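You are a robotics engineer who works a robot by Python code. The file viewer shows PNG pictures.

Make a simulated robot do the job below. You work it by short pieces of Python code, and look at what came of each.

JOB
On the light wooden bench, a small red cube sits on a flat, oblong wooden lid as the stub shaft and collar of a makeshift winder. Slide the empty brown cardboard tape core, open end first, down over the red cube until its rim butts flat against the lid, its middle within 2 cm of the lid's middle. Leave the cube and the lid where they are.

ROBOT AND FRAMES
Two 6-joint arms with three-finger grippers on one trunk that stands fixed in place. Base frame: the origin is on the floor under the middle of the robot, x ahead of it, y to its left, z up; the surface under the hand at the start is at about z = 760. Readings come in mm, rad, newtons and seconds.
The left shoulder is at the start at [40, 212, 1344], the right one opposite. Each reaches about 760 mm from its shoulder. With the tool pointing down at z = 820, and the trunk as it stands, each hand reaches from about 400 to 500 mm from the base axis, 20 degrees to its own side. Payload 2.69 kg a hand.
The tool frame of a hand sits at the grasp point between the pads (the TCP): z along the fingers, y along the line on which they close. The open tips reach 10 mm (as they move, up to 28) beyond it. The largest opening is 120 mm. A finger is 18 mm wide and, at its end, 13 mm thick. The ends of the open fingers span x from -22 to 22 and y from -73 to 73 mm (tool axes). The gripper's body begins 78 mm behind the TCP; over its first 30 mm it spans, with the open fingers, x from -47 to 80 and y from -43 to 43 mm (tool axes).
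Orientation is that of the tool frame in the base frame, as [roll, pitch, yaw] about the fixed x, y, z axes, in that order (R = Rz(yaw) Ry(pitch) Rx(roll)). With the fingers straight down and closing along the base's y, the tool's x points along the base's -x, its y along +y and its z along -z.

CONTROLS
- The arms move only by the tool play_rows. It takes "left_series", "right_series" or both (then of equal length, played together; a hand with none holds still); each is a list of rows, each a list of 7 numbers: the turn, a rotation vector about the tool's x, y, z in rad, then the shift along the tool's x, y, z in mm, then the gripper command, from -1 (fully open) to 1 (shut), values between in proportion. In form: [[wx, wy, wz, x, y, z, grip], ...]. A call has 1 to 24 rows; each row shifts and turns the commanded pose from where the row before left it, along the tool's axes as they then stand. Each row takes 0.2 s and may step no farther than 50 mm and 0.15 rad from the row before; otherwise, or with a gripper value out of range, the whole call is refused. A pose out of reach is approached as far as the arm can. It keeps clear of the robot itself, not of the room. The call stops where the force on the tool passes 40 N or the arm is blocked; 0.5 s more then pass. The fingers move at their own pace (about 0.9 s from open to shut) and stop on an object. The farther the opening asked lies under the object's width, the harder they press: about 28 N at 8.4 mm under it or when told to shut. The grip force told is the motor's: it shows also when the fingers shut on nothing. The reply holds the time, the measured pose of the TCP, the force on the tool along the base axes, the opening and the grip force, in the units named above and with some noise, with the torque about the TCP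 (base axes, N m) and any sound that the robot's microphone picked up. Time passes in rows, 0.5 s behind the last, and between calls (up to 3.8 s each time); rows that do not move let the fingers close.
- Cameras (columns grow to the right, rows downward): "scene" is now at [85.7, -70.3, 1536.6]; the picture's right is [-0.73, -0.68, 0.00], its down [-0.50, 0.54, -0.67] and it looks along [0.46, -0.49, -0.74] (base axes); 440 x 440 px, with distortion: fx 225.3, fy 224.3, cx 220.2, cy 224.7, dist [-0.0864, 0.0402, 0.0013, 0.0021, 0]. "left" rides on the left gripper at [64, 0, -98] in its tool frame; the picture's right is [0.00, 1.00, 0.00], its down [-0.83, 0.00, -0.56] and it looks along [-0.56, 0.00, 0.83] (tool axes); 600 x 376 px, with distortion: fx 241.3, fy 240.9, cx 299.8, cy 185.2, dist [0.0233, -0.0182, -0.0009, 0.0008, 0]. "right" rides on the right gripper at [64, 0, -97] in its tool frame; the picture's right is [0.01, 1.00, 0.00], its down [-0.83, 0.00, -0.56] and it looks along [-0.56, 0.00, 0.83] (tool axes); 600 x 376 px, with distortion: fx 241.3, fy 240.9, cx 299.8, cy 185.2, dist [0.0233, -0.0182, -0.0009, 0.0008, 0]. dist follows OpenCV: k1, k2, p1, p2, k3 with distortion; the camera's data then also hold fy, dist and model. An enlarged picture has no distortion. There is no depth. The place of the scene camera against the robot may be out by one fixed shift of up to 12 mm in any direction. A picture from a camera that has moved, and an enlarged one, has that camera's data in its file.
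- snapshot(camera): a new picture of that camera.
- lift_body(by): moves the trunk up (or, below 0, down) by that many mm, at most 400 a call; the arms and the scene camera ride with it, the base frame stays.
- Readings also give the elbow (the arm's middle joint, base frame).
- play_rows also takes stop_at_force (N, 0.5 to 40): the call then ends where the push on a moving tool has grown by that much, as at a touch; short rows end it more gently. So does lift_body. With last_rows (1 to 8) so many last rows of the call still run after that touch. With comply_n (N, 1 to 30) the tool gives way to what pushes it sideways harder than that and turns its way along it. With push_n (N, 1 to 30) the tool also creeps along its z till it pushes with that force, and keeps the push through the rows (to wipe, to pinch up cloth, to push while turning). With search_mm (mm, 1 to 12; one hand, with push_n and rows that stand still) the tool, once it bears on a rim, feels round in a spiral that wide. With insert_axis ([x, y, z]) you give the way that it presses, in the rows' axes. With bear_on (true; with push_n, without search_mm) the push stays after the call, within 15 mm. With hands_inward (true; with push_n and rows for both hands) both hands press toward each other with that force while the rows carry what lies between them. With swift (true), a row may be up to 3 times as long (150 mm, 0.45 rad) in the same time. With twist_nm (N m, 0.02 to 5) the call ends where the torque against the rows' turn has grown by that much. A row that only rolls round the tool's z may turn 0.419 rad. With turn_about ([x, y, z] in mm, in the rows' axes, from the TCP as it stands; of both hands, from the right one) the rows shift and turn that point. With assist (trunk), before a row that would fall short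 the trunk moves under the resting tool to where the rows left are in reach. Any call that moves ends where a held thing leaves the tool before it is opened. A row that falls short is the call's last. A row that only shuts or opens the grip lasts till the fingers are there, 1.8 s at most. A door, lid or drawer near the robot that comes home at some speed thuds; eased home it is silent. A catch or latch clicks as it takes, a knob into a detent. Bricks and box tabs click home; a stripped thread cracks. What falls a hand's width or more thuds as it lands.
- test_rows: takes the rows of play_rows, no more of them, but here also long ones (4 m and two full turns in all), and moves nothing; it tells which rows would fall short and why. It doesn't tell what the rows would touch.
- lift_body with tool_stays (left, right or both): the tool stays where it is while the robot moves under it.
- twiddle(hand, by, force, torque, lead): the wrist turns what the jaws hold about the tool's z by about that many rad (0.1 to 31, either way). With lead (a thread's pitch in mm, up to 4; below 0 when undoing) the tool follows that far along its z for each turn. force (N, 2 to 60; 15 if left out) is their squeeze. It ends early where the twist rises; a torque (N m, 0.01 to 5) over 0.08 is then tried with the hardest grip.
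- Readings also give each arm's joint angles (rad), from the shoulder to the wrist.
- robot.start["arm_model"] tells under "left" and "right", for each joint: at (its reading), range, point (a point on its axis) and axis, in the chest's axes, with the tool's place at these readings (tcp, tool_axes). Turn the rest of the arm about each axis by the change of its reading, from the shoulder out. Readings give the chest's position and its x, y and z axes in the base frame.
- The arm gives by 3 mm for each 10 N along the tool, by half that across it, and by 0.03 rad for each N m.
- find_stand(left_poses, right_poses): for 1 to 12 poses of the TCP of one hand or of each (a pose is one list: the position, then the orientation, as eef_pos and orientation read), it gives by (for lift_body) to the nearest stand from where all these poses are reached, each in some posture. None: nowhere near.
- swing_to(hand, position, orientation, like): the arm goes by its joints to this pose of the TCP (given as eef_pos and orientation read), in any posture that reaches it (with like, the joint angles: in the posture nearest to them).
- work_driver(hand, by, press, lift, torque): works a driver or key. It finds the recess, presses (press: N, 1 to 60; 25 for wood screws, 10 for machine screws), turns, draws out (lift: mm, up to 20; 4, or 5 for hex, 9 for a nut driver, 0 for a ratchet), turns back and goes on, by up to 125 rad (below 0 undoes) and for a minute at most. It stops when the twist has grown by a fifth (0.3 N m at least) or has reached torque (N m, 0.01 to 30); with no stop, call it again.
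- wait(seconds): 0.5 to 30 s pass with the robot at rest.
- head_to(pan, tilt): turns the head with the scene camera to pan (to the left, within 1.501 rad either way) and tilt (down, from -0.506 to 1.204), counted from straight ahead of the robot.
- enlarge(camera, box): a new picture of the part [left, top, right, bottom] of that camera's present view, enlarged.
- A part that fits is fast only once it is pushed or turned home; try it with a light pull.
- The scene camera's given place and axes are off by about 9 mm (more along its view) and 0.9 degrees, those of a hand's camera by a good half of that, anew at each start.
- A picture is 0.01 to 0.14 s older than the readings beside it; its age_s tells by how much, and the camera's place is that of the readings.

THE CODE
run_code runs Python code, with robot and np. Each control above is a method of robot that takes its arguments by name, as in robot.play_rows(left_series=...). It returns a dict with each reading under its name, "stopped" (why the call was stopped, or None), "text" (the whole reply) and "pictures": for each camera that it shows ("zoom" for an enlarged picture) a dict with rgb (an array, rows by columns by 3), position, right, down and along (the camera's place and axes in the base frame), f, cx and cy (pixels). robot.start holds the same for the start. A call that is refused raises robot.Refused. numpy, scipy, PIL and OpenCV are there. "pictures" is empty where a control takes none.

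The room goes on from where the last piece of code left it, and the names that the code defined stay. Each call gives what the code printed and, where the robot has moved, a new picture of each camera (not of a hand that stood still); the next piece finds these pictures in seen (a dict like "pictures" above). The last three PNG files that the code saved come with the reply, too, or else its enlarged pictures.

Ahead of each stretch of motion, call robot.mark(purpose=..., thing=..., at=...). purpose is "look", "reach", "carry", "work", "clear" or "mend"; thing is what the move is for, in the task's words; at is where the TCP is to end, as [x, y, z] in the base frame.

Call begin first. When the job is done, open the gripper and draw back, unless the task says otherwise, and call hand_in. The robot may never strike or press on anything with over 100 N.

Request:
begin()

```text
The code runs in /workdir/runs/start0.
time: 0.0
left_eef_pos: [552.5, 211.8, 1042.1]
left_orientation: [-3.141, 0.0, -3.141]
left_contact_force: [0.7, -0.5, 0.6]
left_torque: [-0.03, 0.0, 0.02]
left_opening: 120.2
left_gripper_force: 0.0
left_joint angles: [1.094, 0.0, 0.0, 0.712, 0.0, -1.806, 0.0]
left_elbow: [313.1, 212.0, 1236.8]
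right_eef_pos: [279.9, -427.8, 1022.3]
right_orientation: [3.141, 0.0, -3.141]
right_contact_force: [0.1, 0.2, -0.3]
right_torque: [-0.02, 0.0, -0.04]
right_opening: 119.9
right_gripper_force: 0.0
right_joint angles: [-0.269, 1.417, 0.0, 1.998, 1.319, -1.389, 0.429]
right_elbow: [53.9, -500.4, 1292.5]
trunk travel left (down, up): [-470.0, 27.0]
chest position: [0.9, -0.0, 1342.6]
chest axes: [[1.0, 0.0002, -0.0002], [-0.0002, 1.0, 0.0002], [0.0002, -0.0002, 1.0]]
head pan, tilt: [-0.82, 0.831]
at 0 s; pictures: scene, right, left
```

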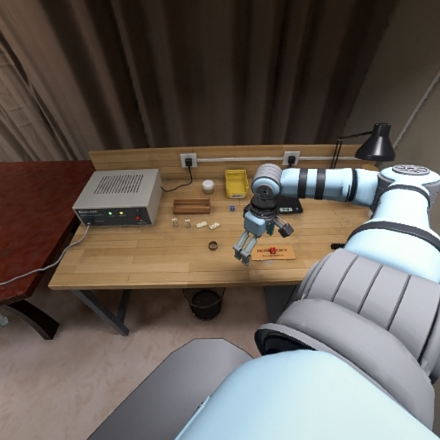

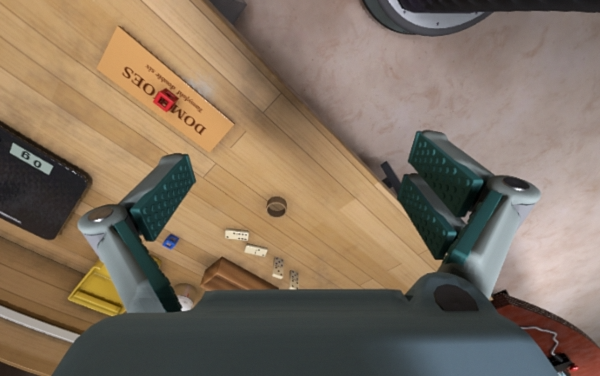

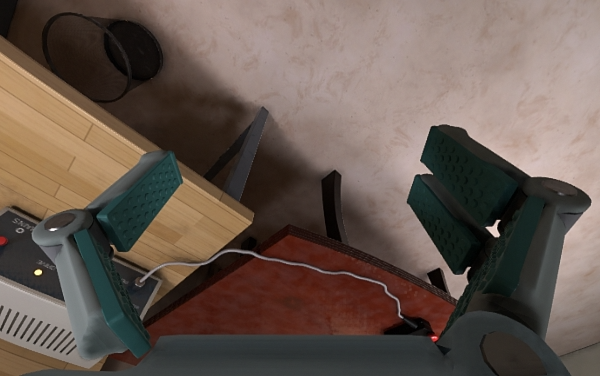

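```python
from PIL import Image
import cv2, pprint
S=robot.start
print(S.keys())
for k,v in S['pictures'].items():
    print(k,{a:b for a,b in v.items() if a!='rgb'})
pprint.pprint(S['arm_model'])
z1=robot.enlarge(camera='scene',box=[190,200,310,280])
z2=robot.enlarge(camera='right',box=[240,175,315,240])
z3=robot.enlarge(camera='right',box=[85,15,245,160])
```

```text
dict_keys(['stopped', 'text', 'time', 'left_eef_pos', 'left_orientation', 'left_contact_force', 'left_torque', 'left_opening', 'left_gripper_force', 'left_joint angles', 'left_elbow', 'right_eef_pos', 'right_orientation', 'right_contact_force', 'right_torque', 'right_opening', 'right_gripper_force', 'right_joint angles', 'right_elbow', 'trunk travel left (down, up)', 'chest position', 'chest axes', 'head pan, tilt', 'pictures', 'arm_model'])
scene {'position': array([  85.7,  -70.3, 1536.6]), 'right': array([-0.731 , -0.6824,  0.    ]), 'down': array([-0.504 ,  0.5399, -0.6741]), 'along': array([ 0.46  , -0.4928, -0.7386]), 'f': 225.3, 'cx': 220.2, 'cy': 224.7, 'fy': 224.3, 'dist': array([-0.0864,  0.0402,  0.0013,  0.0021,  0.    ]), 'model': 'radial', 'age_s': 0.027}
right {'position': array([ 215.6, -429.6, 1120.5]), 'right': array([-5.8e-03,  1.0e+00, -4.0e-04]), 'down': array([0.831 , 0.005 , 0.5563]), 'along': array([ 0.5563,  0.0028, -0.831 ]), 'f': 241.3, 'cx': 299.8, 'cy': 185.2, 'fy': 240.9, 'dist': array([ 0.0233, -0.0182, -0.0009,  0.0008,  0.    ]), 'model': 'radial', 'age_s': 0.035}
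left {'position': array([ 486.9,  211.1, 1140.3]), 'right': array([3.5e-03, 1.0e+00, 9.0e-04]), 'down': array([ 0.8307, -0.0033,  0.5568]), 'along': array([ 0.5568, -0.0012, -0.8307]), 'f': 241.3, 'cx': 299.8, 'cy': 185.2, 'fy': 240.9, 'dist': array([ 0.0233, -0.0182, -0.0009,  0.0008,  0.    ]), 'model': 'radial', 'age_s': 0.031}
{'left': {'at': [1.09485, 0.0, 0.0, 0.71157, 0.0, -1.80642, 0.0],
          'axis': [[0.0, -1.0, 0.0002],
                   [0.458, 0.0001, 0.889],
                   [0.0, 0.0, 0.0],
                   [0.0, -1.0, 0.0001],
                   [-0.9723, 0.0, -0.2338],
                   [0.0, -1.0, 0.0001],
                   [-0.0003, 0.0001, 1.0]],
          'point': [[39.8, 147.6, 0.1],
                    [39.8, 212.3, 0.1],
                    [117.9, 212.3, -40.2],
                    [313.0, 212.2, -109.5],
                    [393.8, 212.2, -118.6],
                    [551.8, 212.3, -80.6],
                    [551.8, 212.2, -135.6]],
          'range': [[-1.15192, 2.96706],
                    [-0.40143, 2.56563],
                    [0.0, 0.0],
                    [0.03491, 2.51327],
                    [-2.86234, 2.86234],
                    [-2.00713, 2.00713],
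                    [-3.00197, 3.00197]],
          'slides': [False, False, False, False, False, False, False],
          'tcp': [551.8, 212.2, -301.0],
          'tool_axes': [[-1.0, 0.0, -0.0003],
                        [0.0, 1.0, -0.0001],
                        [0.0003, -0.0001, -1.0]]},
 'right': {'at': [-0.26808, 1.41738, 0.0, 1.99823, 1.32034, -1.38981, 0.42918],
           'axis': [[0.0, -1.0, 0.0002],
                    [-0.9643, 0.0, 0.2648],
                    [0.0, 0.0, 0.0],
                    [0.2617, -0.1526, 0.953],
                    [0.8943, 0.4096, -0.18],
                    [0.4164, -0.9092, 0.0002],
                    [0.0001, -0.0001, -1.0]],
           'point': [[39.8, -147.2, 0.1],
                     [39.8, -211.9, 0.1],
                     [36.2, -298.8, -12.8],
                     [54.6, -501.6, -50.3],
                     [133.0, -495.2, -70.9],
                     [278.3, -428.6, -100.1],
                     [278.3, -428.6, -155.1]],
           'range': [[-1.15192, 2.96706],
                     [-0.40143, 2.56563],
                     [0.0, 0.0],
                     [0.03491, 2.51327],
                     [-2.86234, 2.86234],
                     [-2.00713, 2.00713],
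                     [-3.00197, 3.00197]],
           'slides': [False, False, False, False, False, False, False],
           'tcp': [278.3, -428.7, -320.5],
           'tool_axes': [[-1.0, -0.0003, -0.0001],
                         [-0.0003, 1.0, -0.0001],
                         [0.0001, -0.0001, -1.0]]}}
at 0 s; pictures: 002_zoom.png, 003_zoom.png, 004_zoom.png
```

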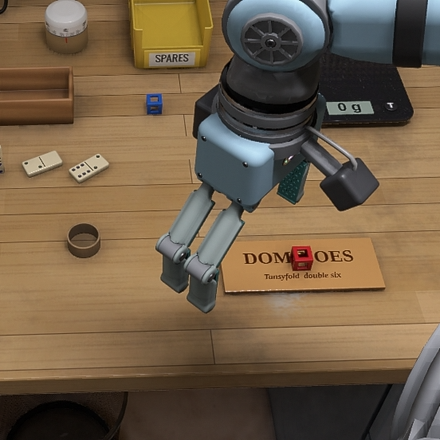

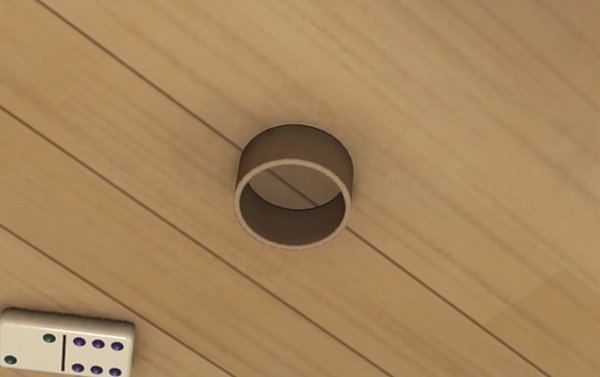

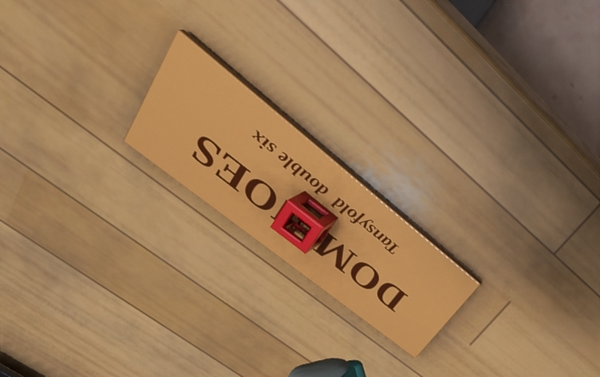

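```python
def meta(p): return {a:b for a,b in p.items() if a!='rgb'}
def zoom(cam,box,name=None,scale=1):
    r=robot.enlarge(camera=cam,box=box)
    p=r['pictures']['zoom']
    if name:
        im=Image.fromarray(p['rgb'])
        if scale!=1: im=im.resize((im.width*scale,im.height*scale),Image.BICUBIC)
        im.save(name)
    return p
print(meta(z2['pictures']['zoom'])); print(meta(z1['pictures']['zoom'])); print(meta(z3['pictures']['zoom']))
zsc=zoom('scene',[253,231,293,271],'a.png',2)
zsr=zoom('scene',[193,226,233,266],'b.png',2)
zrc=zoom('right',[135,80,195,120],'c.png',2)
for p in (zsc,zsr,zrc): print(meta(p),p['rgb'].shape)
```

```text
{'position': array([ 215.6, -429.6, 1120.5]), 'right': array([-5.8e-03,  1.0e+00, -4.0e-04]), 'down': array([0.831 , 0.005 , 0.5563]), 'along': array([ 0.5563,  0.0028, -0.831 ]), 'f': 1396.9, 'cx': 428.8, 'cy': 59.0, 'age_s': 0.035}
{'position': array([  85.7,  -70.3, 1536.6]), 'right': array([-0.731 , -0.6824,  0.    ]), 'down': array([-0.504 ,  0.5399, -0.6741]), 'along': array([ 0.46  , -0.4928, -0.7386]), 'f': 816.0, 'cx': 110.1, 'cy': 163.4, 'age_s': 0.027}
{'position': array([ 215.6, -429.6, 1120.5]), 'right': array([-5.8e-03,  1.0e+00, -4.0e-04]), 'down': array([0.831 , 0.005 , 0.5563]), 'along': array([ 0.5563,  0.0028, -0.831 ]), 'f': 625.3, 'cx': 649.1, 'cy': 441.0, 'age_s': 0.035}
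{'position': array([  85.7,  -70.3, 1536.6]), 'right': array([-0.731 , -0.6824,  0.    ]), 'down': array([-0.504 ,  0.5399, -0.6741]), 'along': array([ 0.46  , -0.4928, -0.7386]), 'f': 2439.2, 'cx': -355.8, 'cy': -68.4, 'age_s': 0.027} (440, 440, 3)
{'position': array([  85.7,  -70.3, 1536.6]), 'right': array([-0.731 , -0.6824,  0.    ]), 'down': array([-0.504 ,  0.5399, -0.6741]), 'along': array([ 0.46  , -0.4928, -0.7386]), 'f': 2454.9, 'cx': 299.1, 'cy': -14.2, 'age_s': 0.027} (440, 440, 3)
{'position': array([ 215.6, -429.6, 1120.5]), 'right': array([-5.8e-03,  1.0e+00, -4.0e-04]), 'down': array([0.831 , 0.005 , 0.5563]), 'along': array([ 0.5563,  0.0028, -0.831 ]), 'f': 2283.6, 'cx': 1568.0, 'cy': 989.7, 'age_s': 0.035} (377, 600, 3)
at 0 s; pictures: a.png, b.png, c.png
```

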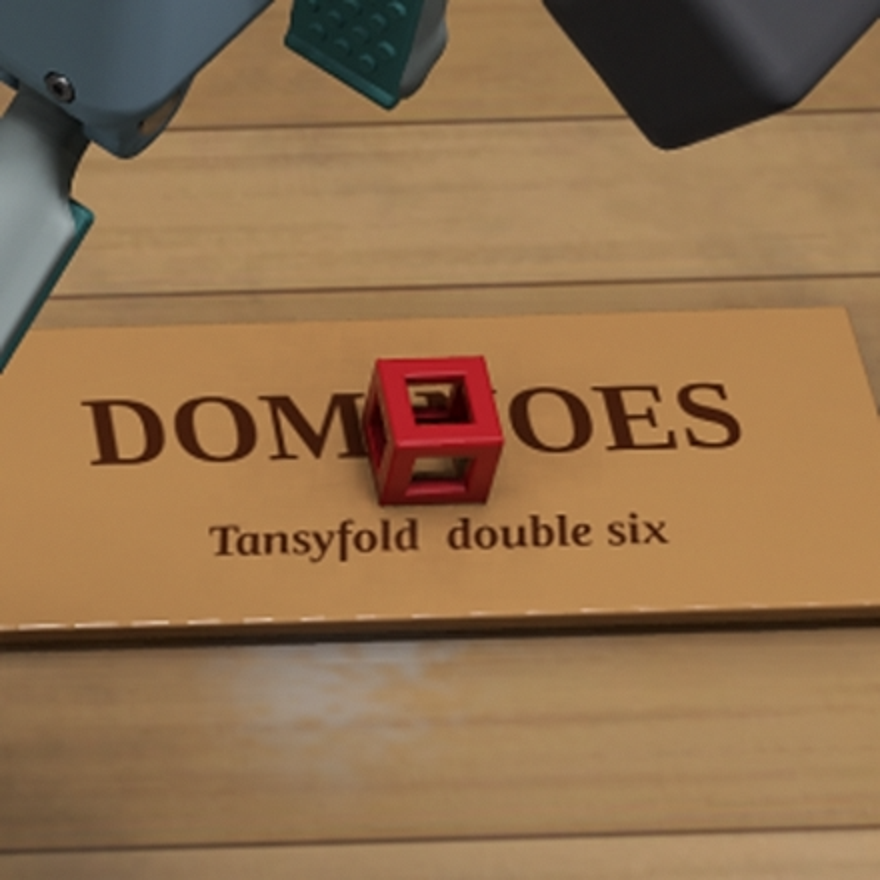

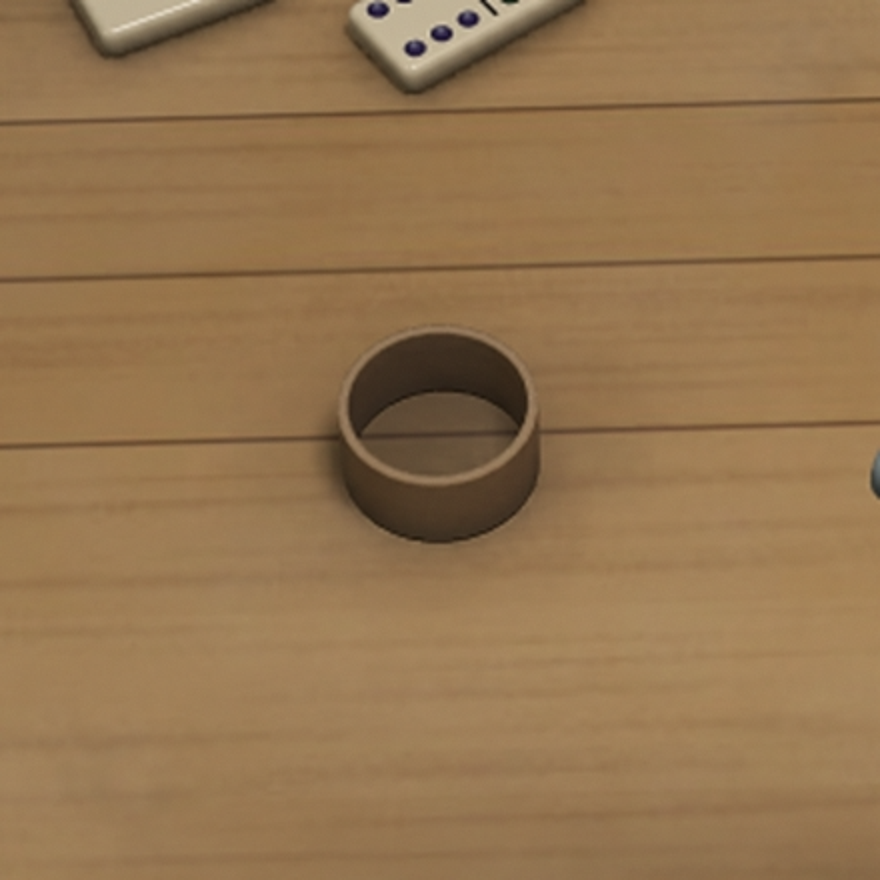

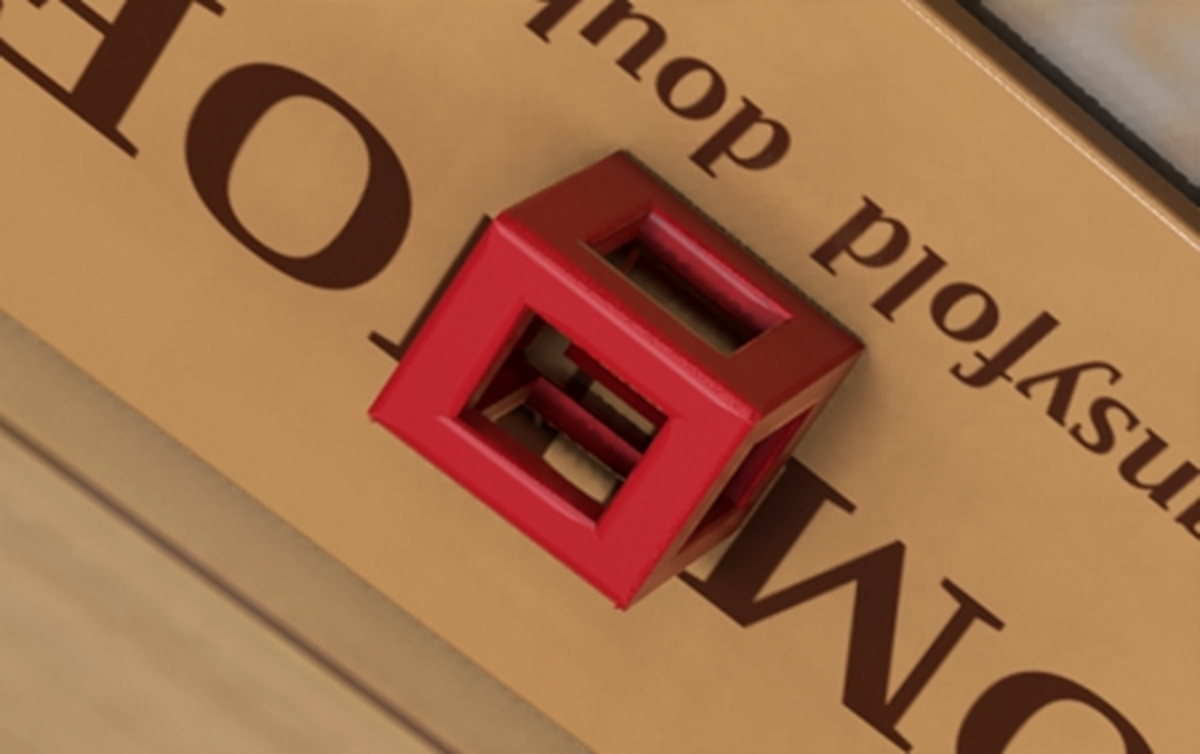

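```python
def ray(p,u,v):
    if 'dist' in p and p.get('dist') is not None:
        K=np.array([[p['f'],0,p['cx']],[0,p['fy'],p['cy']],[0,0,1.]])
        x,y=cv2.undistortPoints(np.array([[[u,v]]],float),K,np.array(p['dist']))[0,0]
    else:
        x=(u-p['cx'])/p['f']; y=(v-p['cy'])/p.get('fy',p['f'])
    d=x*np.array(p['right'])+y*np.array(p['down'])+np.array(p['along'])
    return np.array(p['position'],float),d/np.linalg.norm(d)
def onz(p,u,v,z):
    o,d=ray(p,u,v); return o+d*(z-o[2])/d[2]
def tri(*rs):
    A=np.zeros((3,3));b=np.zeros(3)
    for o,d in rs:
        M=np.eye(3)-np.outer(d,d);A+=M;b+=M@o
    X=np.linalg.solve(A,b)
    return X,[float(np.linalg.norm(np.cross(X-o,d))) for o,d in rs]
def proj(p,X):
    d=np.array(X,float)-p['position']
    x=d@p['right']/(d@p['along']);y=d@p['down']/(d@p['along'])
    if p.get('dist') is not None:
        k1,k2,p1,p2,k3=p['dist'];r2=x*x+y*y;k=1+k1*r2+k2*r2*r2+k3*r2**3
        x,y=x*k+2*p1*x*y+p2*(r2+2*x*x),y*k+p1*(r2+2*y*y)+2*p2*x*y
    return np.array([p['cx']+p['f']*x,p['cy']+p.get('fy',p['f'])*y])
np.set_printoptions(precision=2,suppress=True)
h=lambda u,v:((u+.5)/2-.5,(v+.5)/2-.5)
sc={'FL':(378,360),'FR':(485,356),'NR':(503,440),'NL':(392,445),'nrb':(487,501),'nlb':(381,505)}
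rc={'FL':(624,607),'FR':(370,413),'NR':(497,217),'NL':(755,418),'nrb':(622,151),'nlb':(865,346)}
for k in sc:
    X,e=tri(ray(zsc,*h(*sc[k])),ray(zrc,*h(*rc[k])));print(k,X,e)
for z in (780,):
    P=np.array([onz(zrc,*h(*rc[k]),z) for k in ('FL','FR','NR','NL')]);print(P,P.mean(0),np.linalg.norm(P-np.roll(P,1,0),axis=1))
    P=np.array([onz(zsc,*h(*sc[k]),z) for k in ('FL','FR','NR','NL')]);print(P,P.mean(0),np.linalg.norm(P-np.roll(P,1,0),axis=1))
pr=z2['pictures']['zoom']
print(tri(ray(zsr,*h(439,406)),ray(pr,293,204)))
for z in (760,770,780):
    print(z,onz(pr,234,204,z),onz(pr,352,204,z),onz(pr,293,159,z),onz(pr,293,249,z),onz(pr,296,125,z))
pl=z3['pictures']['zoom']
L=np.array([onz(pl,u,v,764) for u,v in [(180,31),(124,141),(415,356),(480,284)]]);print(L,L.mean(0))
```

```text
FL [ 305.28 -592.59  823.2 ] [2.4636864101159914, 2.463686410116035]
FR [ 291.23 -603.2   827.07] [3.1876552221914207, 3.1876552221912746]
NR [ 282.95 -601.02  810.85] [3.414365327781121, 3.4143653277811237]
NL [ 296.86 -588.26  809.02] [2.592099437240025, 2.5920994372401216]
nrb [ 283.43 -603.34  788.77] [3.5924345010085807, 3.592434501008664]
nlb [ 296.47 -588.85  790.18] [3.0579398479112383, 3.057939847911164]
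[[ 321.26 -616.85  780.  ]
 [ 307.16 -631.13  780.  ]
 [ 293.4  -617.54  780.  ]
 [ 307.35 -603.13  780.  ]] [ 307.3  -617.16  780.  ] [19.54 20.07 19.34 20.06]
[[ 315.85 -623.54  780.  ]
 [ 301.35 -638.37  780.  ]
 [ 287.77 -624.04  780.  ]
 [ 302.49 -608.72  780.  ]] [ 301.87 -623.67  780.  ] [19.95 20.74 19.74 21.25]
(array([ 502.62, -471.9 ,  776.98]), [1.1165166729157143, 1.116516672915721])
760 [ 515.57 -493.07  760.  ] [ 515.33 -453.69  760.  ] [ 496.46 -472.46  760.  ] [ 535.34 -474.34  760.  ] [ 482.66 -470.83  760.  ]
770 [ 507.25 -491.31  770.  ] [ 507.01 -453.02  770.  ] [ 488.66 -471.27  770.  ] [ 526.47 -473.1   770.  ] [ 475.25 -469.69  770.  ]
780 [ 498.92 -489.55  780.  ] [ 498.7  -452.35  780.  ] [ 480.87 -470.08  780.  ] [ 517.6  -471.86  780.  ] [ 467.85 -468.54  780.  ]
[[ 220.3  -653.46  764.  ]
 [ 268.38 -702.23  764.  ]
 [ 390.81 -576.    764.  ]
 [ 343.87 -528.36  764.  ]] [ 305.84 -615.02  764.  ]
at 0 s; pictures: none, as the robot has not moved
```

```python
from scipy.spatial.transform import Rotation as Rot
def Rdown(yaw,tilt=0):
    # yaw: heading of -x_tool in base; tilt: fingers lean outward along heading
    R0=np.array([[-1,0,0],[0,1,0],[0,0,-1.]])
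    return Rot.from_euler('z',yaw).as_matrix()@Rot.from_euler('y',-tilt).as_matrix()@R0
def pose(p,R): return [float(a) for a in p]+[float(a) for a in Rot.from_matrix(R).as_euler('xyz')]
for tilt in (0,0.05,0.1,0.2):
  for yaw in (0,-0.5):
    ps=[pose([499,-471,790],Rdown(yaw,tilt)),pose([499,-471,840],Rdown(yaw,tilt)),pose([305,-616,795],Rdown(yaw,tilt)),pose([305,-616,850],Rdown(yaw,tilt))]
    r=robot.find_stand(right_poses=ps)
    print(tilt,yaw,r['text'])
pL=S['pictures']['left'];pS=S['pictures']['scene']
for z in (740,760):
  for uv in [(290,225),(450,295),(253,212),(150,318),(0,37)]:
    print(z,uv,onz(pL,*uv,z))
for uv in [(49,286),(300,281),(0,305),(55,268)]:
    print(uv,onz(pS,*uv,760))
```

```text
0 0 by: None
0 -0.5 by: None
0.05 0 by: None
0.05 -0.5 by: None
0.1 0 by: None
0.1 -0.5 by: -300.0
0.2 0 by: None
0.2 -0.5 by: None
740 (290, 225) [862.88 188.14 740.  ]
740 (450, 295) [1134.59  636.78  740.  ]
740 (253, 212) [824.51 109.36 740.  ]
740 (150, 318) [1256.53 -261.82  740.  ]
740 (0, 37) [ 496.2  -221.99  740.  ]
760 (290, 225) [844.1  189.29 760.  ]
760 (450, 295) [1102.23  615.51  760.  ]
760 (253, 212) [807.64 114.44 760.  ]
760 (150, 318) [1218.08 -238.2   760.  ]
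760 (0, 37) [ 495.73 -200.35  760.  ]
(49, 286) [835.51 100.25 760.  ]
(300, 281) [ 145.38 -582.63  760.  ]
(0, 305) [888.22 253.1  760.  ]
(55, 268) [902.47  52.5  760.  ]
at 0 s; pictures: scene
```

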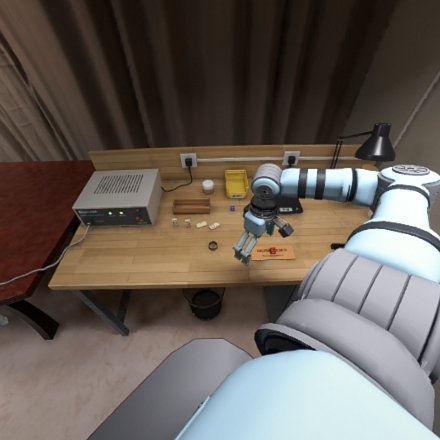

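```python
from scipy.optimize import least_squares
AM=S['arm_model']['right']
def fk(q,chest=np.array([0.9,0,1342.6]),AM=AM,pts=False):
    T=np.eye(4);P=[]
    for i in range(7):
        a=np.array(AM['axis'][i]);p=np.array(AM['point'][i])
        P.append(T[:3,:3]@p+T[:3,3]+chest)
        if np.linalg.norm(a)<.5: continue
        R=Rot.from_rotvec(a/np.linalg.norm(a)*(q[i]-AM['at'][i])).as_matrix()
        M=np.eye(4);M[:3,:3]=R;M[:3,3]=p-R@p;T=T@M
    X=T[:3,:3]@np.array(AM['tcp'])+T[:3,3]+chest;R=T[:3,:3]@np.array(AM['tool_axes']).T
    return (X,R,np.array(P)) if pts else (X,R)
idx=[0,1,3,4,5,6]
lo=np.array([AM['range'][i][0] for i in idx]);hi=np.array([AM['range'][i][1] for i in idx])
def ik(X,R,dz,q0):
    ch=np.array([0.9,0,1342.6+dz])
    def f(v):
        q=np.zeros(7);q[idx]=v;x,r=fk(q,ch)
        return np.r_[x-X,300*Rot.from_matrix(r@R.T).as_rotvec()]
    s=least_squares(f,np.clip(np.array(q0)[idx],lo+1e-3,hi-1e-3),bounds=(lo,hi))
    q=np.zeros(7);q[idx]=s.x
    return q,np.linalg.norm(s.fun)
q0=np.array(S['right_joint angles'])
print(fk(q0))
for dz in (-200,-250,-300,-350):
  for tilt in (0,0.1,0.2):
    print('dz',dz,'tilt',tilt)
    q=q0
    for X in ([400,-450,900],[499,-471,840],[499,-471,790],[305,-616,850],[305,-616,795]):
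        q,e=ik(np.array(X),Rdown(-0.5,tilt),dz,q);print('   ',X,q,round(e,1),fk(q,np.array([0.9,0,1342.6+dz]),pts=True)[2][3])
```

```text
(array([ 279.17, -428.86, 1021.79]), array([[-1., -0.,  0.],
       [-0.,  1., -0.],
       [-0., -0., -1.]]))
dz -200 tilt 0
    [400, -450, 900] [ 0.52  0.91  0.    1.58  0.94 -2.01  0.52] 33.8 [ 153.57 -443.67 1000.47]
    [499, -471, 840] [ 1.19  0.52  0.    0.39  0.18 -1.62  0.02] 0.0 [ 287.9  -356.65 1074.67]
    [499, -471, 790] [ 1.18  0.5   0.    0.21  0.18 -1.42  0.01] 6.4 [ 289.18 -352.43 1070.61]
    [305, -616, 850] [ 1.28  0.98  0.    0.03  0.24 -1.52 -0.49] 36.1 [ 206.02 -454.69 1122.43]
    [305, -616, 795] [ 1.1   0.94  0.    0.03  0.39 -1.39 -0.48] 27.3 [ 206.44 -449.49 1090.07]
dz -200 tilt 0.1
    [400, -450, 900] [ 0.51  0.9   0.    1.65  0.89 -2.01  0.55] 16.8 [ 154.26 -441.55  997.61]
    [499, -471, 840] [ 0.96  0.55  0.    0.81  0.3  -1.73  0.12] 0.0 [ 262.26 -364.36 1022.88]
    [499, -471, 790] [ 0.94  0.52  0.    0.66  0.29 -1.56  0.09] 0.0 [ 262.25 -357.85 1015.02]
    [305, -616, 850] [ 0.04  1.36  0.    1.22  1.35 -1.44  0.15] 0.0 [  70.62 -498.77 1083.56]
    [305, -616, 795] [ 0.1   1.2   0.    1.12  1.18 -1.41  0.08] 0.0 [  79.02 -485.18 1040.07]
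dz -200 tilt 0.2
    [400, -450, 900] [ 0.5   0.89  0.    1.74  0.83 -2.01  0.59] 0.8 [ 153.97 -439.03  993.47]
    [499, -471, 840] [ 0.83  0.57  0.    1.04  0.36 -1.73  0.19] 0.0 [ 241.18 -371.02  997.18]
    [499, -471, 790] [ 0.78  0.54  0.    0.92  0.35 -1.57  0.17] 0.0 [ 237.08 -363.85  984.48]
    [305, -616, 850] [-0.32  1.57  0.    1.28  1.62 -1.09  0.21] 9.4 [  66.94 -505.03 1134.11]
    [305, -616, 795] [-0.19  1.35  0.    1.26  1.37 -1.13  0.2 ] 0.0 [  55.73 -497.7  1073.57]
dz -250 tilt 0
    [400, -450, 900] [-0.68  2.37  0.    1.48  2.42 -0.96  0.42] 0.0 [ 194.18 -415.5  1239.92]
    [499, -471, 840] [-1.15  2.57  0.    0.92  2.86 -0.98  0.11] 22.4 [ 276.53 -371.48 1167.52]
    [499, -471, 790] [-1.15  2.54  0.    1.09  2.83 -0.79  0.15] 42.4 [ 273.33 -376.76 1166.1 ]
    [305, -616, 850] [-0.62  1.89  0.    1.1   2.14 -1.16  0.01] 0.0 [ 117.5  -489.75 1152.57]
    [305, -616, 795] [-0.92  1.96  0.    1.05  2.39 -0.95 -0.1 ] 0.0 [ 145.59 -483.37 1137.26]
dz -250 tilt 0.1
    [400, -450, 900] [-0.59  2.32  0.    1.61  2.23 -0.87  0.58] 0.0 [ 174.93 -426.49 1243.1 ]
    [499, -471, 840] [-1.15  2.57  0.    0.95  2.86 -0.89  0.12] 5.7 [ 276.53 -371.48 1167.52]
    [499, -471, 790] [-1.15  2.54  0.    1.13  2.8  -0.68  0.18] 28.0 [ 273.03 -377.23 1165.96]
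    [305, -616, 850] [-0.1   1.57  0.    1.26  1.58 -1.38  0.19] 0.0 [  68.21 -505.02 1090.18]
    [305, -616, 795] [ 0.04  1.35  0.    1.21  1.33 -1.44  0.15] 0.0 [  71.15 -497.8  1029.31]
dz -250 tilt 0.2
    [400, -450, 900] [-0.52  2.26  0.    1.74  2.   -0.8   0.77] 0.0 [ 156.4  -438.35 1241.09]
    [499, -471, 840] [-1.09  2.55  0.    1.09  2.76 -0.72  0.21] 0.0 [ 269.29 -375.06 1181.06]
    [499, -471, 790] [-1.15  2.54  0.    1.17  2.74 -0.56  0.24] 15.0 [ 272.6  -377.93 1165.77]
    [305, -616, 850] [-0.11  1.57  0.    1.26  1.57 -1.3   0.2 ] 17.5 [  68.18 -505.02 1089.81]
    [305, -616, 795] [-0.34  1.57  0.    1.29  1.63 -1.06  0.22] 8.1 [  66.76 -505.03 1083.57]
dz -300 tilt 0
    [400, -450, 900] [-0.57  2.4   0.    1.44  2.45 -1.1   0.4 ] 0.0 [ 180.28 -410.19 1209.68]
    [499, -471, 840] [-1.09  2.57  0.    0.84  2.86 -1.13  0.09] 16.6 [ 271.36 -371.48 1132.2 ]
    [499, -471, 790] [-1.15  2.57  0.    0.92  2.86 -0.98  0.11] 22.4 [ 276.53 -371.48 1117.52]
    [305, -616, 850] [-0.44  1.9   0.    1.1   2.06 -1.32  0.04] 0.0 [ 105.72 -489.44 1116.39]
    [305, -616, 795] [-0.65  1.9   0.    1.1   2.16 -1.14  0.  ] 0.0 [ 119.43 -489.46 1101.42]
dz -300 tilt 0.1
    [400, -450, 900] [-0.48  2.35  0.    1.58  2.29 -1.    0.53] 0.0 [ 159.95 -420.53 1212.81]
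    [499, -471, 840] [-1.05  2.57  0.    0.92  2.83 -1.01  0.13] 3.9 [ 268.18 -371.48 1140.  ]
    [499, -471, 790] [-1.15  2.57  0.    0.95  2.86 -0.89  0.12] 5.7 [ 276.53 -371.48 1117.52]
    [305, -616, 850] [ 0.05  1.6   0.    1.25  1.57 -1.53  0.18] 0.0 [  67.76 -504.85 1054.27]
    [305, -616, 795] [-0.04  1.52  0.    1.25  1.52 -1.42  0.18] 0.0 [  67.75 -504.72 1028.15]
dz -300 tilt 0.2
    [400, -450, 900] [-0.39  2.29  0.    1.7   2.1  -0.93  0.69] 0.0 [ 140.63 -431.92 1210.9 ]
    [499, -471, 840] [-0.96  2.55  0.    1.1   2.7  -0.83  0.23] 0.0 [ 256.04 -375.88 1158.55]
    [499, -471, 790] [-1.09  2.55  0.    1.09  2.76 -0.72  0.21] 0.0 [ 269.29 -375.06 1131.06]
    [305, -616, 850] [ 0.11  1.57  0.    1.26  1.51 -1.51  0.19] 17.5 [  68.18 -505.02 1045.72]
    [305, -616, 795] [-0.13  1.57  0.    1.26  1.57 -1.28  0.2 ] 17.0 [  68.11 -505.02 1039.22]
dz -350 tilt 0
    [400, -450, 900] [-0.5   2.44  0.    1.36  2.5  -1.24  0.36] 0.0 [ 171.57 -400.53 1177.03]
    [499, -471, 840] [-1.02  2.57  0.    0.75  2.86 -1.27  0.07] 17.8 [ 265.05 -371.48 1097.02]
    [499, -471, 790] [-1.09  2.57  0.    0.84  2.86 -1.13  0.09] 16.6 [ 271.36 -371.48 1082.2 ]
    [305, -616, 850] [-0.36  1.96  0.    1.05  2.08 -1.45  0.02] 0.0 [ 105.08 -483.31 1086.91]
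    [305, -616, 795] [-0.45  1.89  0.    1.1   2.06 -1.31  0.04] 0.0 [ 106.33 -489.74 1064.71]
dz -350 tilt 0.1
    [400, -450, 900] [-0.4   2.4   0.    1.5   2.37 -1.13  0.47] 0.0 [ 150.26 -409.66 1181.31]
    [499, -471, 840] [-0.95  2.57  0.    0.9   2.8  -1.12  0.13] 7.2 [ 256.96 -371.48 1112.9 ]
    [499, -471, 790] [-1.05  2.57  0.    0.92  2.83 -1.01  0.13] 3.9 [ 268.18 -371.48 1090.  ]
    [305, -616, 850] [-0.04  1.79  0.    1.21  1.77 -1.51  0.15] 0.0 [  70.96 -498.13 1054.67]
    [305, -616, 795] [ 0.09  1.57  0.    1.26  1.53 -1.56  0.18] 0.2 [  68.23 -505.02  995.23]
dz -350 tilt 0.2
    [400, -450, 900] [-0.31  2.35  0.    1.63  2.22 -1.05  0.6 ] 0.0 [ 130.21 -419.84 1180.94]
    [499, -471, 840] [-0.87  2.56  0.    1.07  2.69 -0.96  0.23] 0.0 [ 245.05 -373.23 1130.16]
    [499, -471, 790] [-0.96  2.55  0.    1.1   2.7  -0.83  0.23] 0.0 [ 256.04 -375.88 1108.55]
    [305, -616, 850] [ 0.31  1.57  0.    1.28  1.44 -1.69  0.19] 9.8 [  66.99 -505.02 1001.29]
    [305, -616, 795] [ 0.08  1.57  0.    1.26  1.51 -1.49  0.19] 17.9 [  68.24 -505.02  995.14]
at 0 s; pictures: none, as the robot has not moved
```

```python
from scipy.spatial.transform import Slerp
def interp(Xa,Ra,Xb,Rb,n):
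    sl=Slerp([0,1],Rot.from_matrix([Ra,Rb]))
    return [(np.array(Xa)+(np.array(Xb)-np.array(Xa))*t,sl(t).as_matrix()) for t in np.linspace(0,1,n+1)[1:]]
def check(way,q,n=5):
    out=[]
    for (Xa,Ra,da),(Xb,Rb,db) in zip(way[:-1],way[1:]):
        for k,(X,R) in enumerate(interp(Xa,Ra,Xb,Rb,n)):
            q,e=ik(X,R,da+(db-da)*(k+1)/n,q);out.append(np.r_[X,q,e])
    return np.array(out)
X0=np.array(S['right_eef_pos']);R0=Rot.from_euler('xyz',S['right_orientation']).as_matrix()
for dz,t,y1,y2 in [(-200,0.1,-0.5,-1.1),(-190,0.1,-0.5,-1.1),(-210,0.07,-0.5,-1.2),(-180,0.12,-0.5,-1.1)]:
    way=[(X0,R0,0),([492,-467,850-dz],Rdown(y1,t),0),([492,-467,850],Rdown(y1,t),dz),([499,-471,790],Rdown(y1,t),dz),([495,-473,840],Rdown(y1,t),dz),([305,-616,840],Rdown(y2,t),dz),([305,-616,795],Rdown(y2,t),dz),([305,-616,860],Rdown(y2,t),dz)]
    o=check(way,q0)
    print(dz,t,y1,y2,'maxJ2',o[:,4].max(),'minJ4',o[:,6].min(),'minJ6',o[:,8].min(),'err',o[:,-1].max())
    if dz==-200: print(o)
```

```text
-200 0.1 -0.5 -1.1 maxJ2 1.334445709078704 minJ4 0.6555166747324197 minJ6 -1.9727065704889002 err 5.418817873161122e-12
[[ 322.32 -435.64 1027.84    0.11    1.06    0.      1.84    1.09   -1.79
     0.34    0.  ]
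 [ 364.74 -443.48 1033.38    0.34    0.88    0.      1.67    0.89   -1.94
     0.28    0.  ]
 [ 407.16 -451.32 1038.92    0.53    0.75    0.      1.47    0.69   -1.97
     0.22    0.  ]
 [ 449.58 -459.16 1044.46    0.72    0.65    0.      1.23    0.5    -1.93
     0.17    0.  ]
 [ 492.   -467.   1050.      0.93    0.56    0.      0.92    0.33   -1.81
     0.15    0.  ]
 [ 492.   -467.   1010.      0.93    0.56    0.      0.92    0.33   -1.81
     0.15    0.  ]
 [ 492.   -467.    970.      0.93    0.56    0.      0.92    0.33   -1.81
     0.15    0.  ]
 [ 492.   -467.    930.      0.93    0.56    0.      0.92    0.33   -1.81
     0.15    0.  ]
 [ 492.   -467.    890.      0.93    0.56    0.      0.92    0.33   -1.81
     0.15    0.  ]
 [ 492.   -467.    850.      0.93    0.56    0.      0.92    0.33   -1.81
     0.15    0.  ]
 [ 493.4  -467.8   838.      0.92    0.55    0.      0.88    0.32   -1.76
     0.14    0.  ]
 [ 494.8  -468.6   826.      0.92    0.55    0.      0.84    0.32   -1.72
     0.13    0.  ]
 [ 496.2  -469.4   814.      0.92    0.54    0.      0.79    0.31   -1.67
     0.12    0.  ]
 [ 497.6  -470.2   802.      0.93    0.53    0.      0.73    0.3    -1.62
     0.11    0.  ]
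 [ 499.   -471.    790.      0.94    0.52    0.      0.66    0.29   -1.56
     0.09    0.  ]
 [ 498.2  -471.4   800.      0.93    0.53    0.      0.7     0.3    -1.6
     0.1     0.  ]
 [ 497.4  -471.8   810.      0.93    0.54    0.      0.74    0.3    -1.64
     0.11    0.  ]
 [ 496.6  -472.2   820.      0.93    0.54    0.      0.78    0.31   -1.68
     0.11    0.  ]
 [ 495.8  -472.6   830.      0.94    0.55    0.      0.81    0.31   -1.71
     0.12    0.  ]
 [ 495.   -473.    840.      0.95    0.56    0.      0.84    0.32   -1.75
     0.12    0.  ]
 [ 457.   -501.6   840.      0.8     0.68    0.      1.02    0.45   -1.81
     0.26    0.  ]
 [ 419.   -530.2   840.      0.67    0.81    0.      1.13    0.6    -1.82
     0.4     0.  ]
 [ 381.   -558.8   840.      0.53    0.95    0.      1.2     0.77   -1.77
     0.53    0.  ]
 [ 343.   -587.4   840.      0.35    1.11    0.      1.23    0.96   -1.68
     0.66    0.  ]
 [ 305.   -616.    840.      0.12    1.29    0.      1.22    1.19   -1.51
     0.77    0.  ]
 [ 305.   -616.    831.      0.12    1.26    0.      1.21    1.17   -1.5
     0.76    0.  ]
 [ 305.   -616.    822.      0.13    1.24    0.      1.19    1.15   -1.5
     0.75    0.  ]
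 [ 305.   -616.    813.      0.13    1.22    0.      1.18    1.13   -1.49
     0.74    0.  ]
 [ 305.   -616.    804.      0.14    1.19    0.      1.16    1.1    -1.47
     0.72    0.  ]
 [ 305.   -616.    795.      0.14    1.17    0.      1.14    1.08   -1.46
     0.71    0.  ]
 [ 305.   -616.    808.      0.13    1.2     0.      1.17    1.11   -1.48
     0.73    0.  ]
 [ 305.   -616.    821.      0.13    1.24    0.      1.19    1.15   -1.49
     0.75    0.  ]
 [ 305.   -616.    834.      0.12    1.27    0.      1.21    1.18   -1.51
     0.76    0.  ]
 [ 305.   -616.    847.      0.12    1.3     0.      1.23    1.21   -1.52
     0.77    0.  ]
 [ 305.   -616.    860.      0.12    1.33    0.      1.25    1.24   -1.54
     0.78    0.  ]]
-190 0.1 -0.5 -1.1 maxJ2 1.3101561638733215 minJ4 0.6078406711645019 minJ6 -1.9561380041629077 err 9.114689793440126e-12
-210 0.07 -0.5 -1.2 maxJ2 1.2989769567939617 minJ4 0.585124692700955 minJ6 -2.0047593586227506 err 1.8706325207360713e-11
-180 0.12 -0.5 -1.1 maxJ2 1.3115260178790407 minJ4 0.6305861906447656 minJ6 -1.9289567357445498 err 6.732065833484855e-12
at 0 s; pictures: none, as the robot has not moved
```

```python
def cur(r): return np.array(r['right_eef_pos'],float),Rot.from_euler('xyz',r['right_orientation']).as_matrix()
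def rows_from(X,R,poses,grips):
    rows=[]
    for (Xn,Rn),g in zip(poses,grips):
        w=Rot.from_matrix(R.T@Rn).as_rotvec();d=R.T@(np.array(Xn)-X)
        rows.append([float(a) for a in np.r_[w,d,g]]);X,R=np.array(Xn,float),Rn
    return rows
def ease(Xa,Ra,Xb,Rb,n,k=0.5):
    sl=Slerp([0,1],Rot.from_matrix([Ra,Rb]))
    ts=np.linspace(0,1,n+1)[1:];ts=np.clip((1-k)*ts+k*(1-np.cos(np.pi*ts))/2,0,1)
    return [(np.array(Xa)+(np.array(Xb)-np.array(Xa))*t,sl(t).as_matrix()) for t in ts]
def g_of(w): return 1-w/60.
def show(r):
    for k in ('stopped','time','right_eef_pos','right_orientation','right_contact_force','right_torque','right_opening','right_gripper_force','right_joint angles','chest position'):
        print(k,r.get(k))
Rg=Rdown(-0.5,0.1)
ps=ease(X0,R0,[493,-468,1035],Rg,7)
rows=rows_from(X0,R0,ps,np.linspace(-1,g_of(62),8)[1:])
t=robot.test_rows(right_series=rows);print(t['text'])
```

```text
every row is in reach
at 0 s; pictures: scene
```

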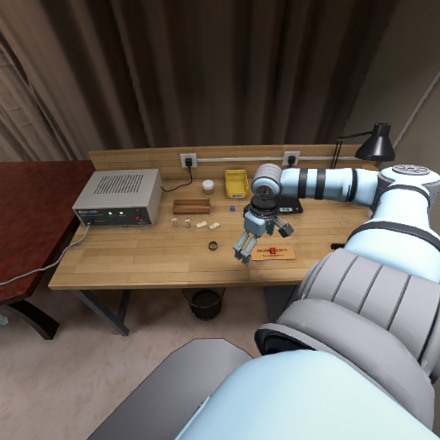

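```python
robot.mark(purpose='reach',thing='brown cardboard tape core',at=[493,-468,845])
r1=robot.play_rows(right_series=rows);show(r1)
print(r1['pictures'].keys())
if r1['stopped'] is None and np.linalg.norm(np.array(r1['right_eef_pos'])-[493,-468,1035])<10:
    r2=robot.lift_body(by=-190);show(r2)
```

```text
stopped None
time 1.9
right_eef_pos [491.3, -468.4, 1034.6]
right_orientation [3.138, 0.095, 2.643]
right_contact_force [-0.4, 0.0, 0.4]
right_torque [-0.04, 0.01, 0.01]
right_opening 61.7
right_gripper_force 0.0
right_joint angles [0.916, 0.557, 0.0, 0.871, 0.332, -1.754, 0.136]
chest position [1.3, 0.3, 1342.6]
dict_keys([])
stopped None
time 4.8
right_eef_pos [491.2, -469.3, 845.1]
right_orientation [3.137, 0.103, 2.643]
right_contact_force [0.2, 0.4, 0.7]
right_torque [0.0, 0.0, -0.04]
right_opening 61.7
right_gripper_force 0.1
right_joint angles [0.908, 0.557, 0.0, 0.883, 0.333, -1.749, 0.138]
chest position [0.5, -0.2, 1153.3]
at 5 s; pictures: scene, right, left
```

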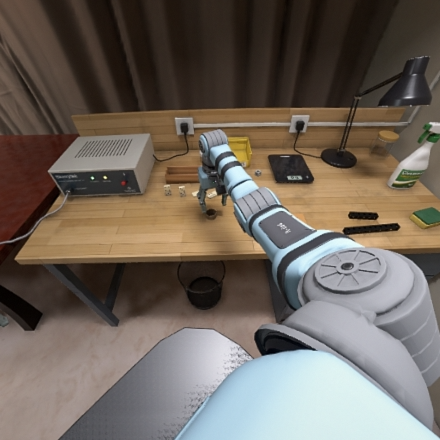

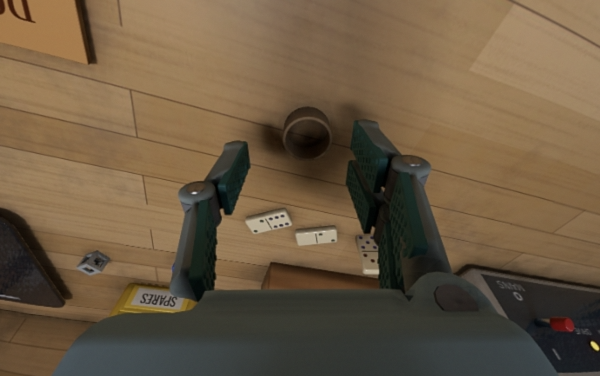

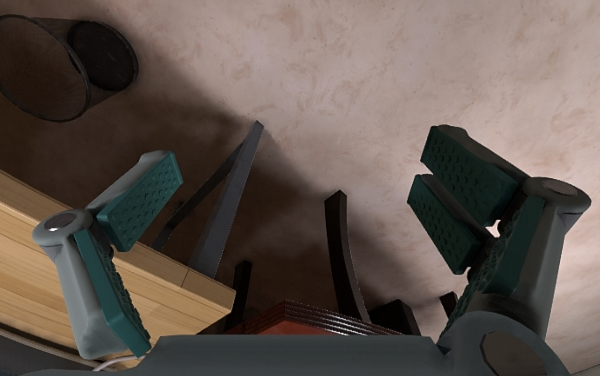

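```python
pr0=pr
seen1=seen
pr1=zoom('right',[262,100,352,166],'a.png',2);print(meta(pr1))
ps1=zoom('scene',[185,178,235,228],'b.png',2);print(meta(ps1))
pf1=zoom('right',[170,100,440,250],'c.png',2);print(meta(pf1))
print(meta(seen['right']))
```

```text
{'position': array([ 427.7, -435.8,  934. ]), 'right': array([0.47, 0.88, 0.  ]), 'down': array([ 0.68, -0.37,  0.64]), 'along': array([ 0.56, -0.3 , -0.77]), 'f': 1380.4, 'cx': 259.0, 'cy': 486.4, 'age_s': 0.025}
{'position': array([  85.4,  -70.2, 1347.3]), 'right': array([-0.73, -0.68,  0.  ]), 'down': array([-0.5 ,  0.54, -0.67]), 'along': array([ 0.46, -0.49, -0.74]), 'f': 1959.8, 'cx': 309.4, 'cy': 411.3, 'age_s': 0.05}
{'position': array([ 427.7, -435.8,  934. ]), 'right': array([0.47, 0.88, 0.  ]), 'down': array([ 0.68, -0.37,  0.64]), 'along': array([ 0.56, -0.3 , -0.77]), 'f': 539.4, 'cx': 288.8, 'cy': 210.7, 'age_s': 0.025}
{'position': array([ 427.7, -435.8,  934. ]), 'right': array([0.47, 0.88, 0.  ]), 'down': array([ 0.68, -0.37,  0.64]), 'along': array([ 0.56, -0.3 , -0.77]), 'f': 241.3, 'cx': 299.8, 'cy': 185.2, 'fy': 240.9, 'dist': array([ 0.02, -0.02, -0.  ,  0.  ,  0.  ]), 'model': 'radial', 'age_s': 0.025}
at 5 s; pictures: a.png, b.png, c.png
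```

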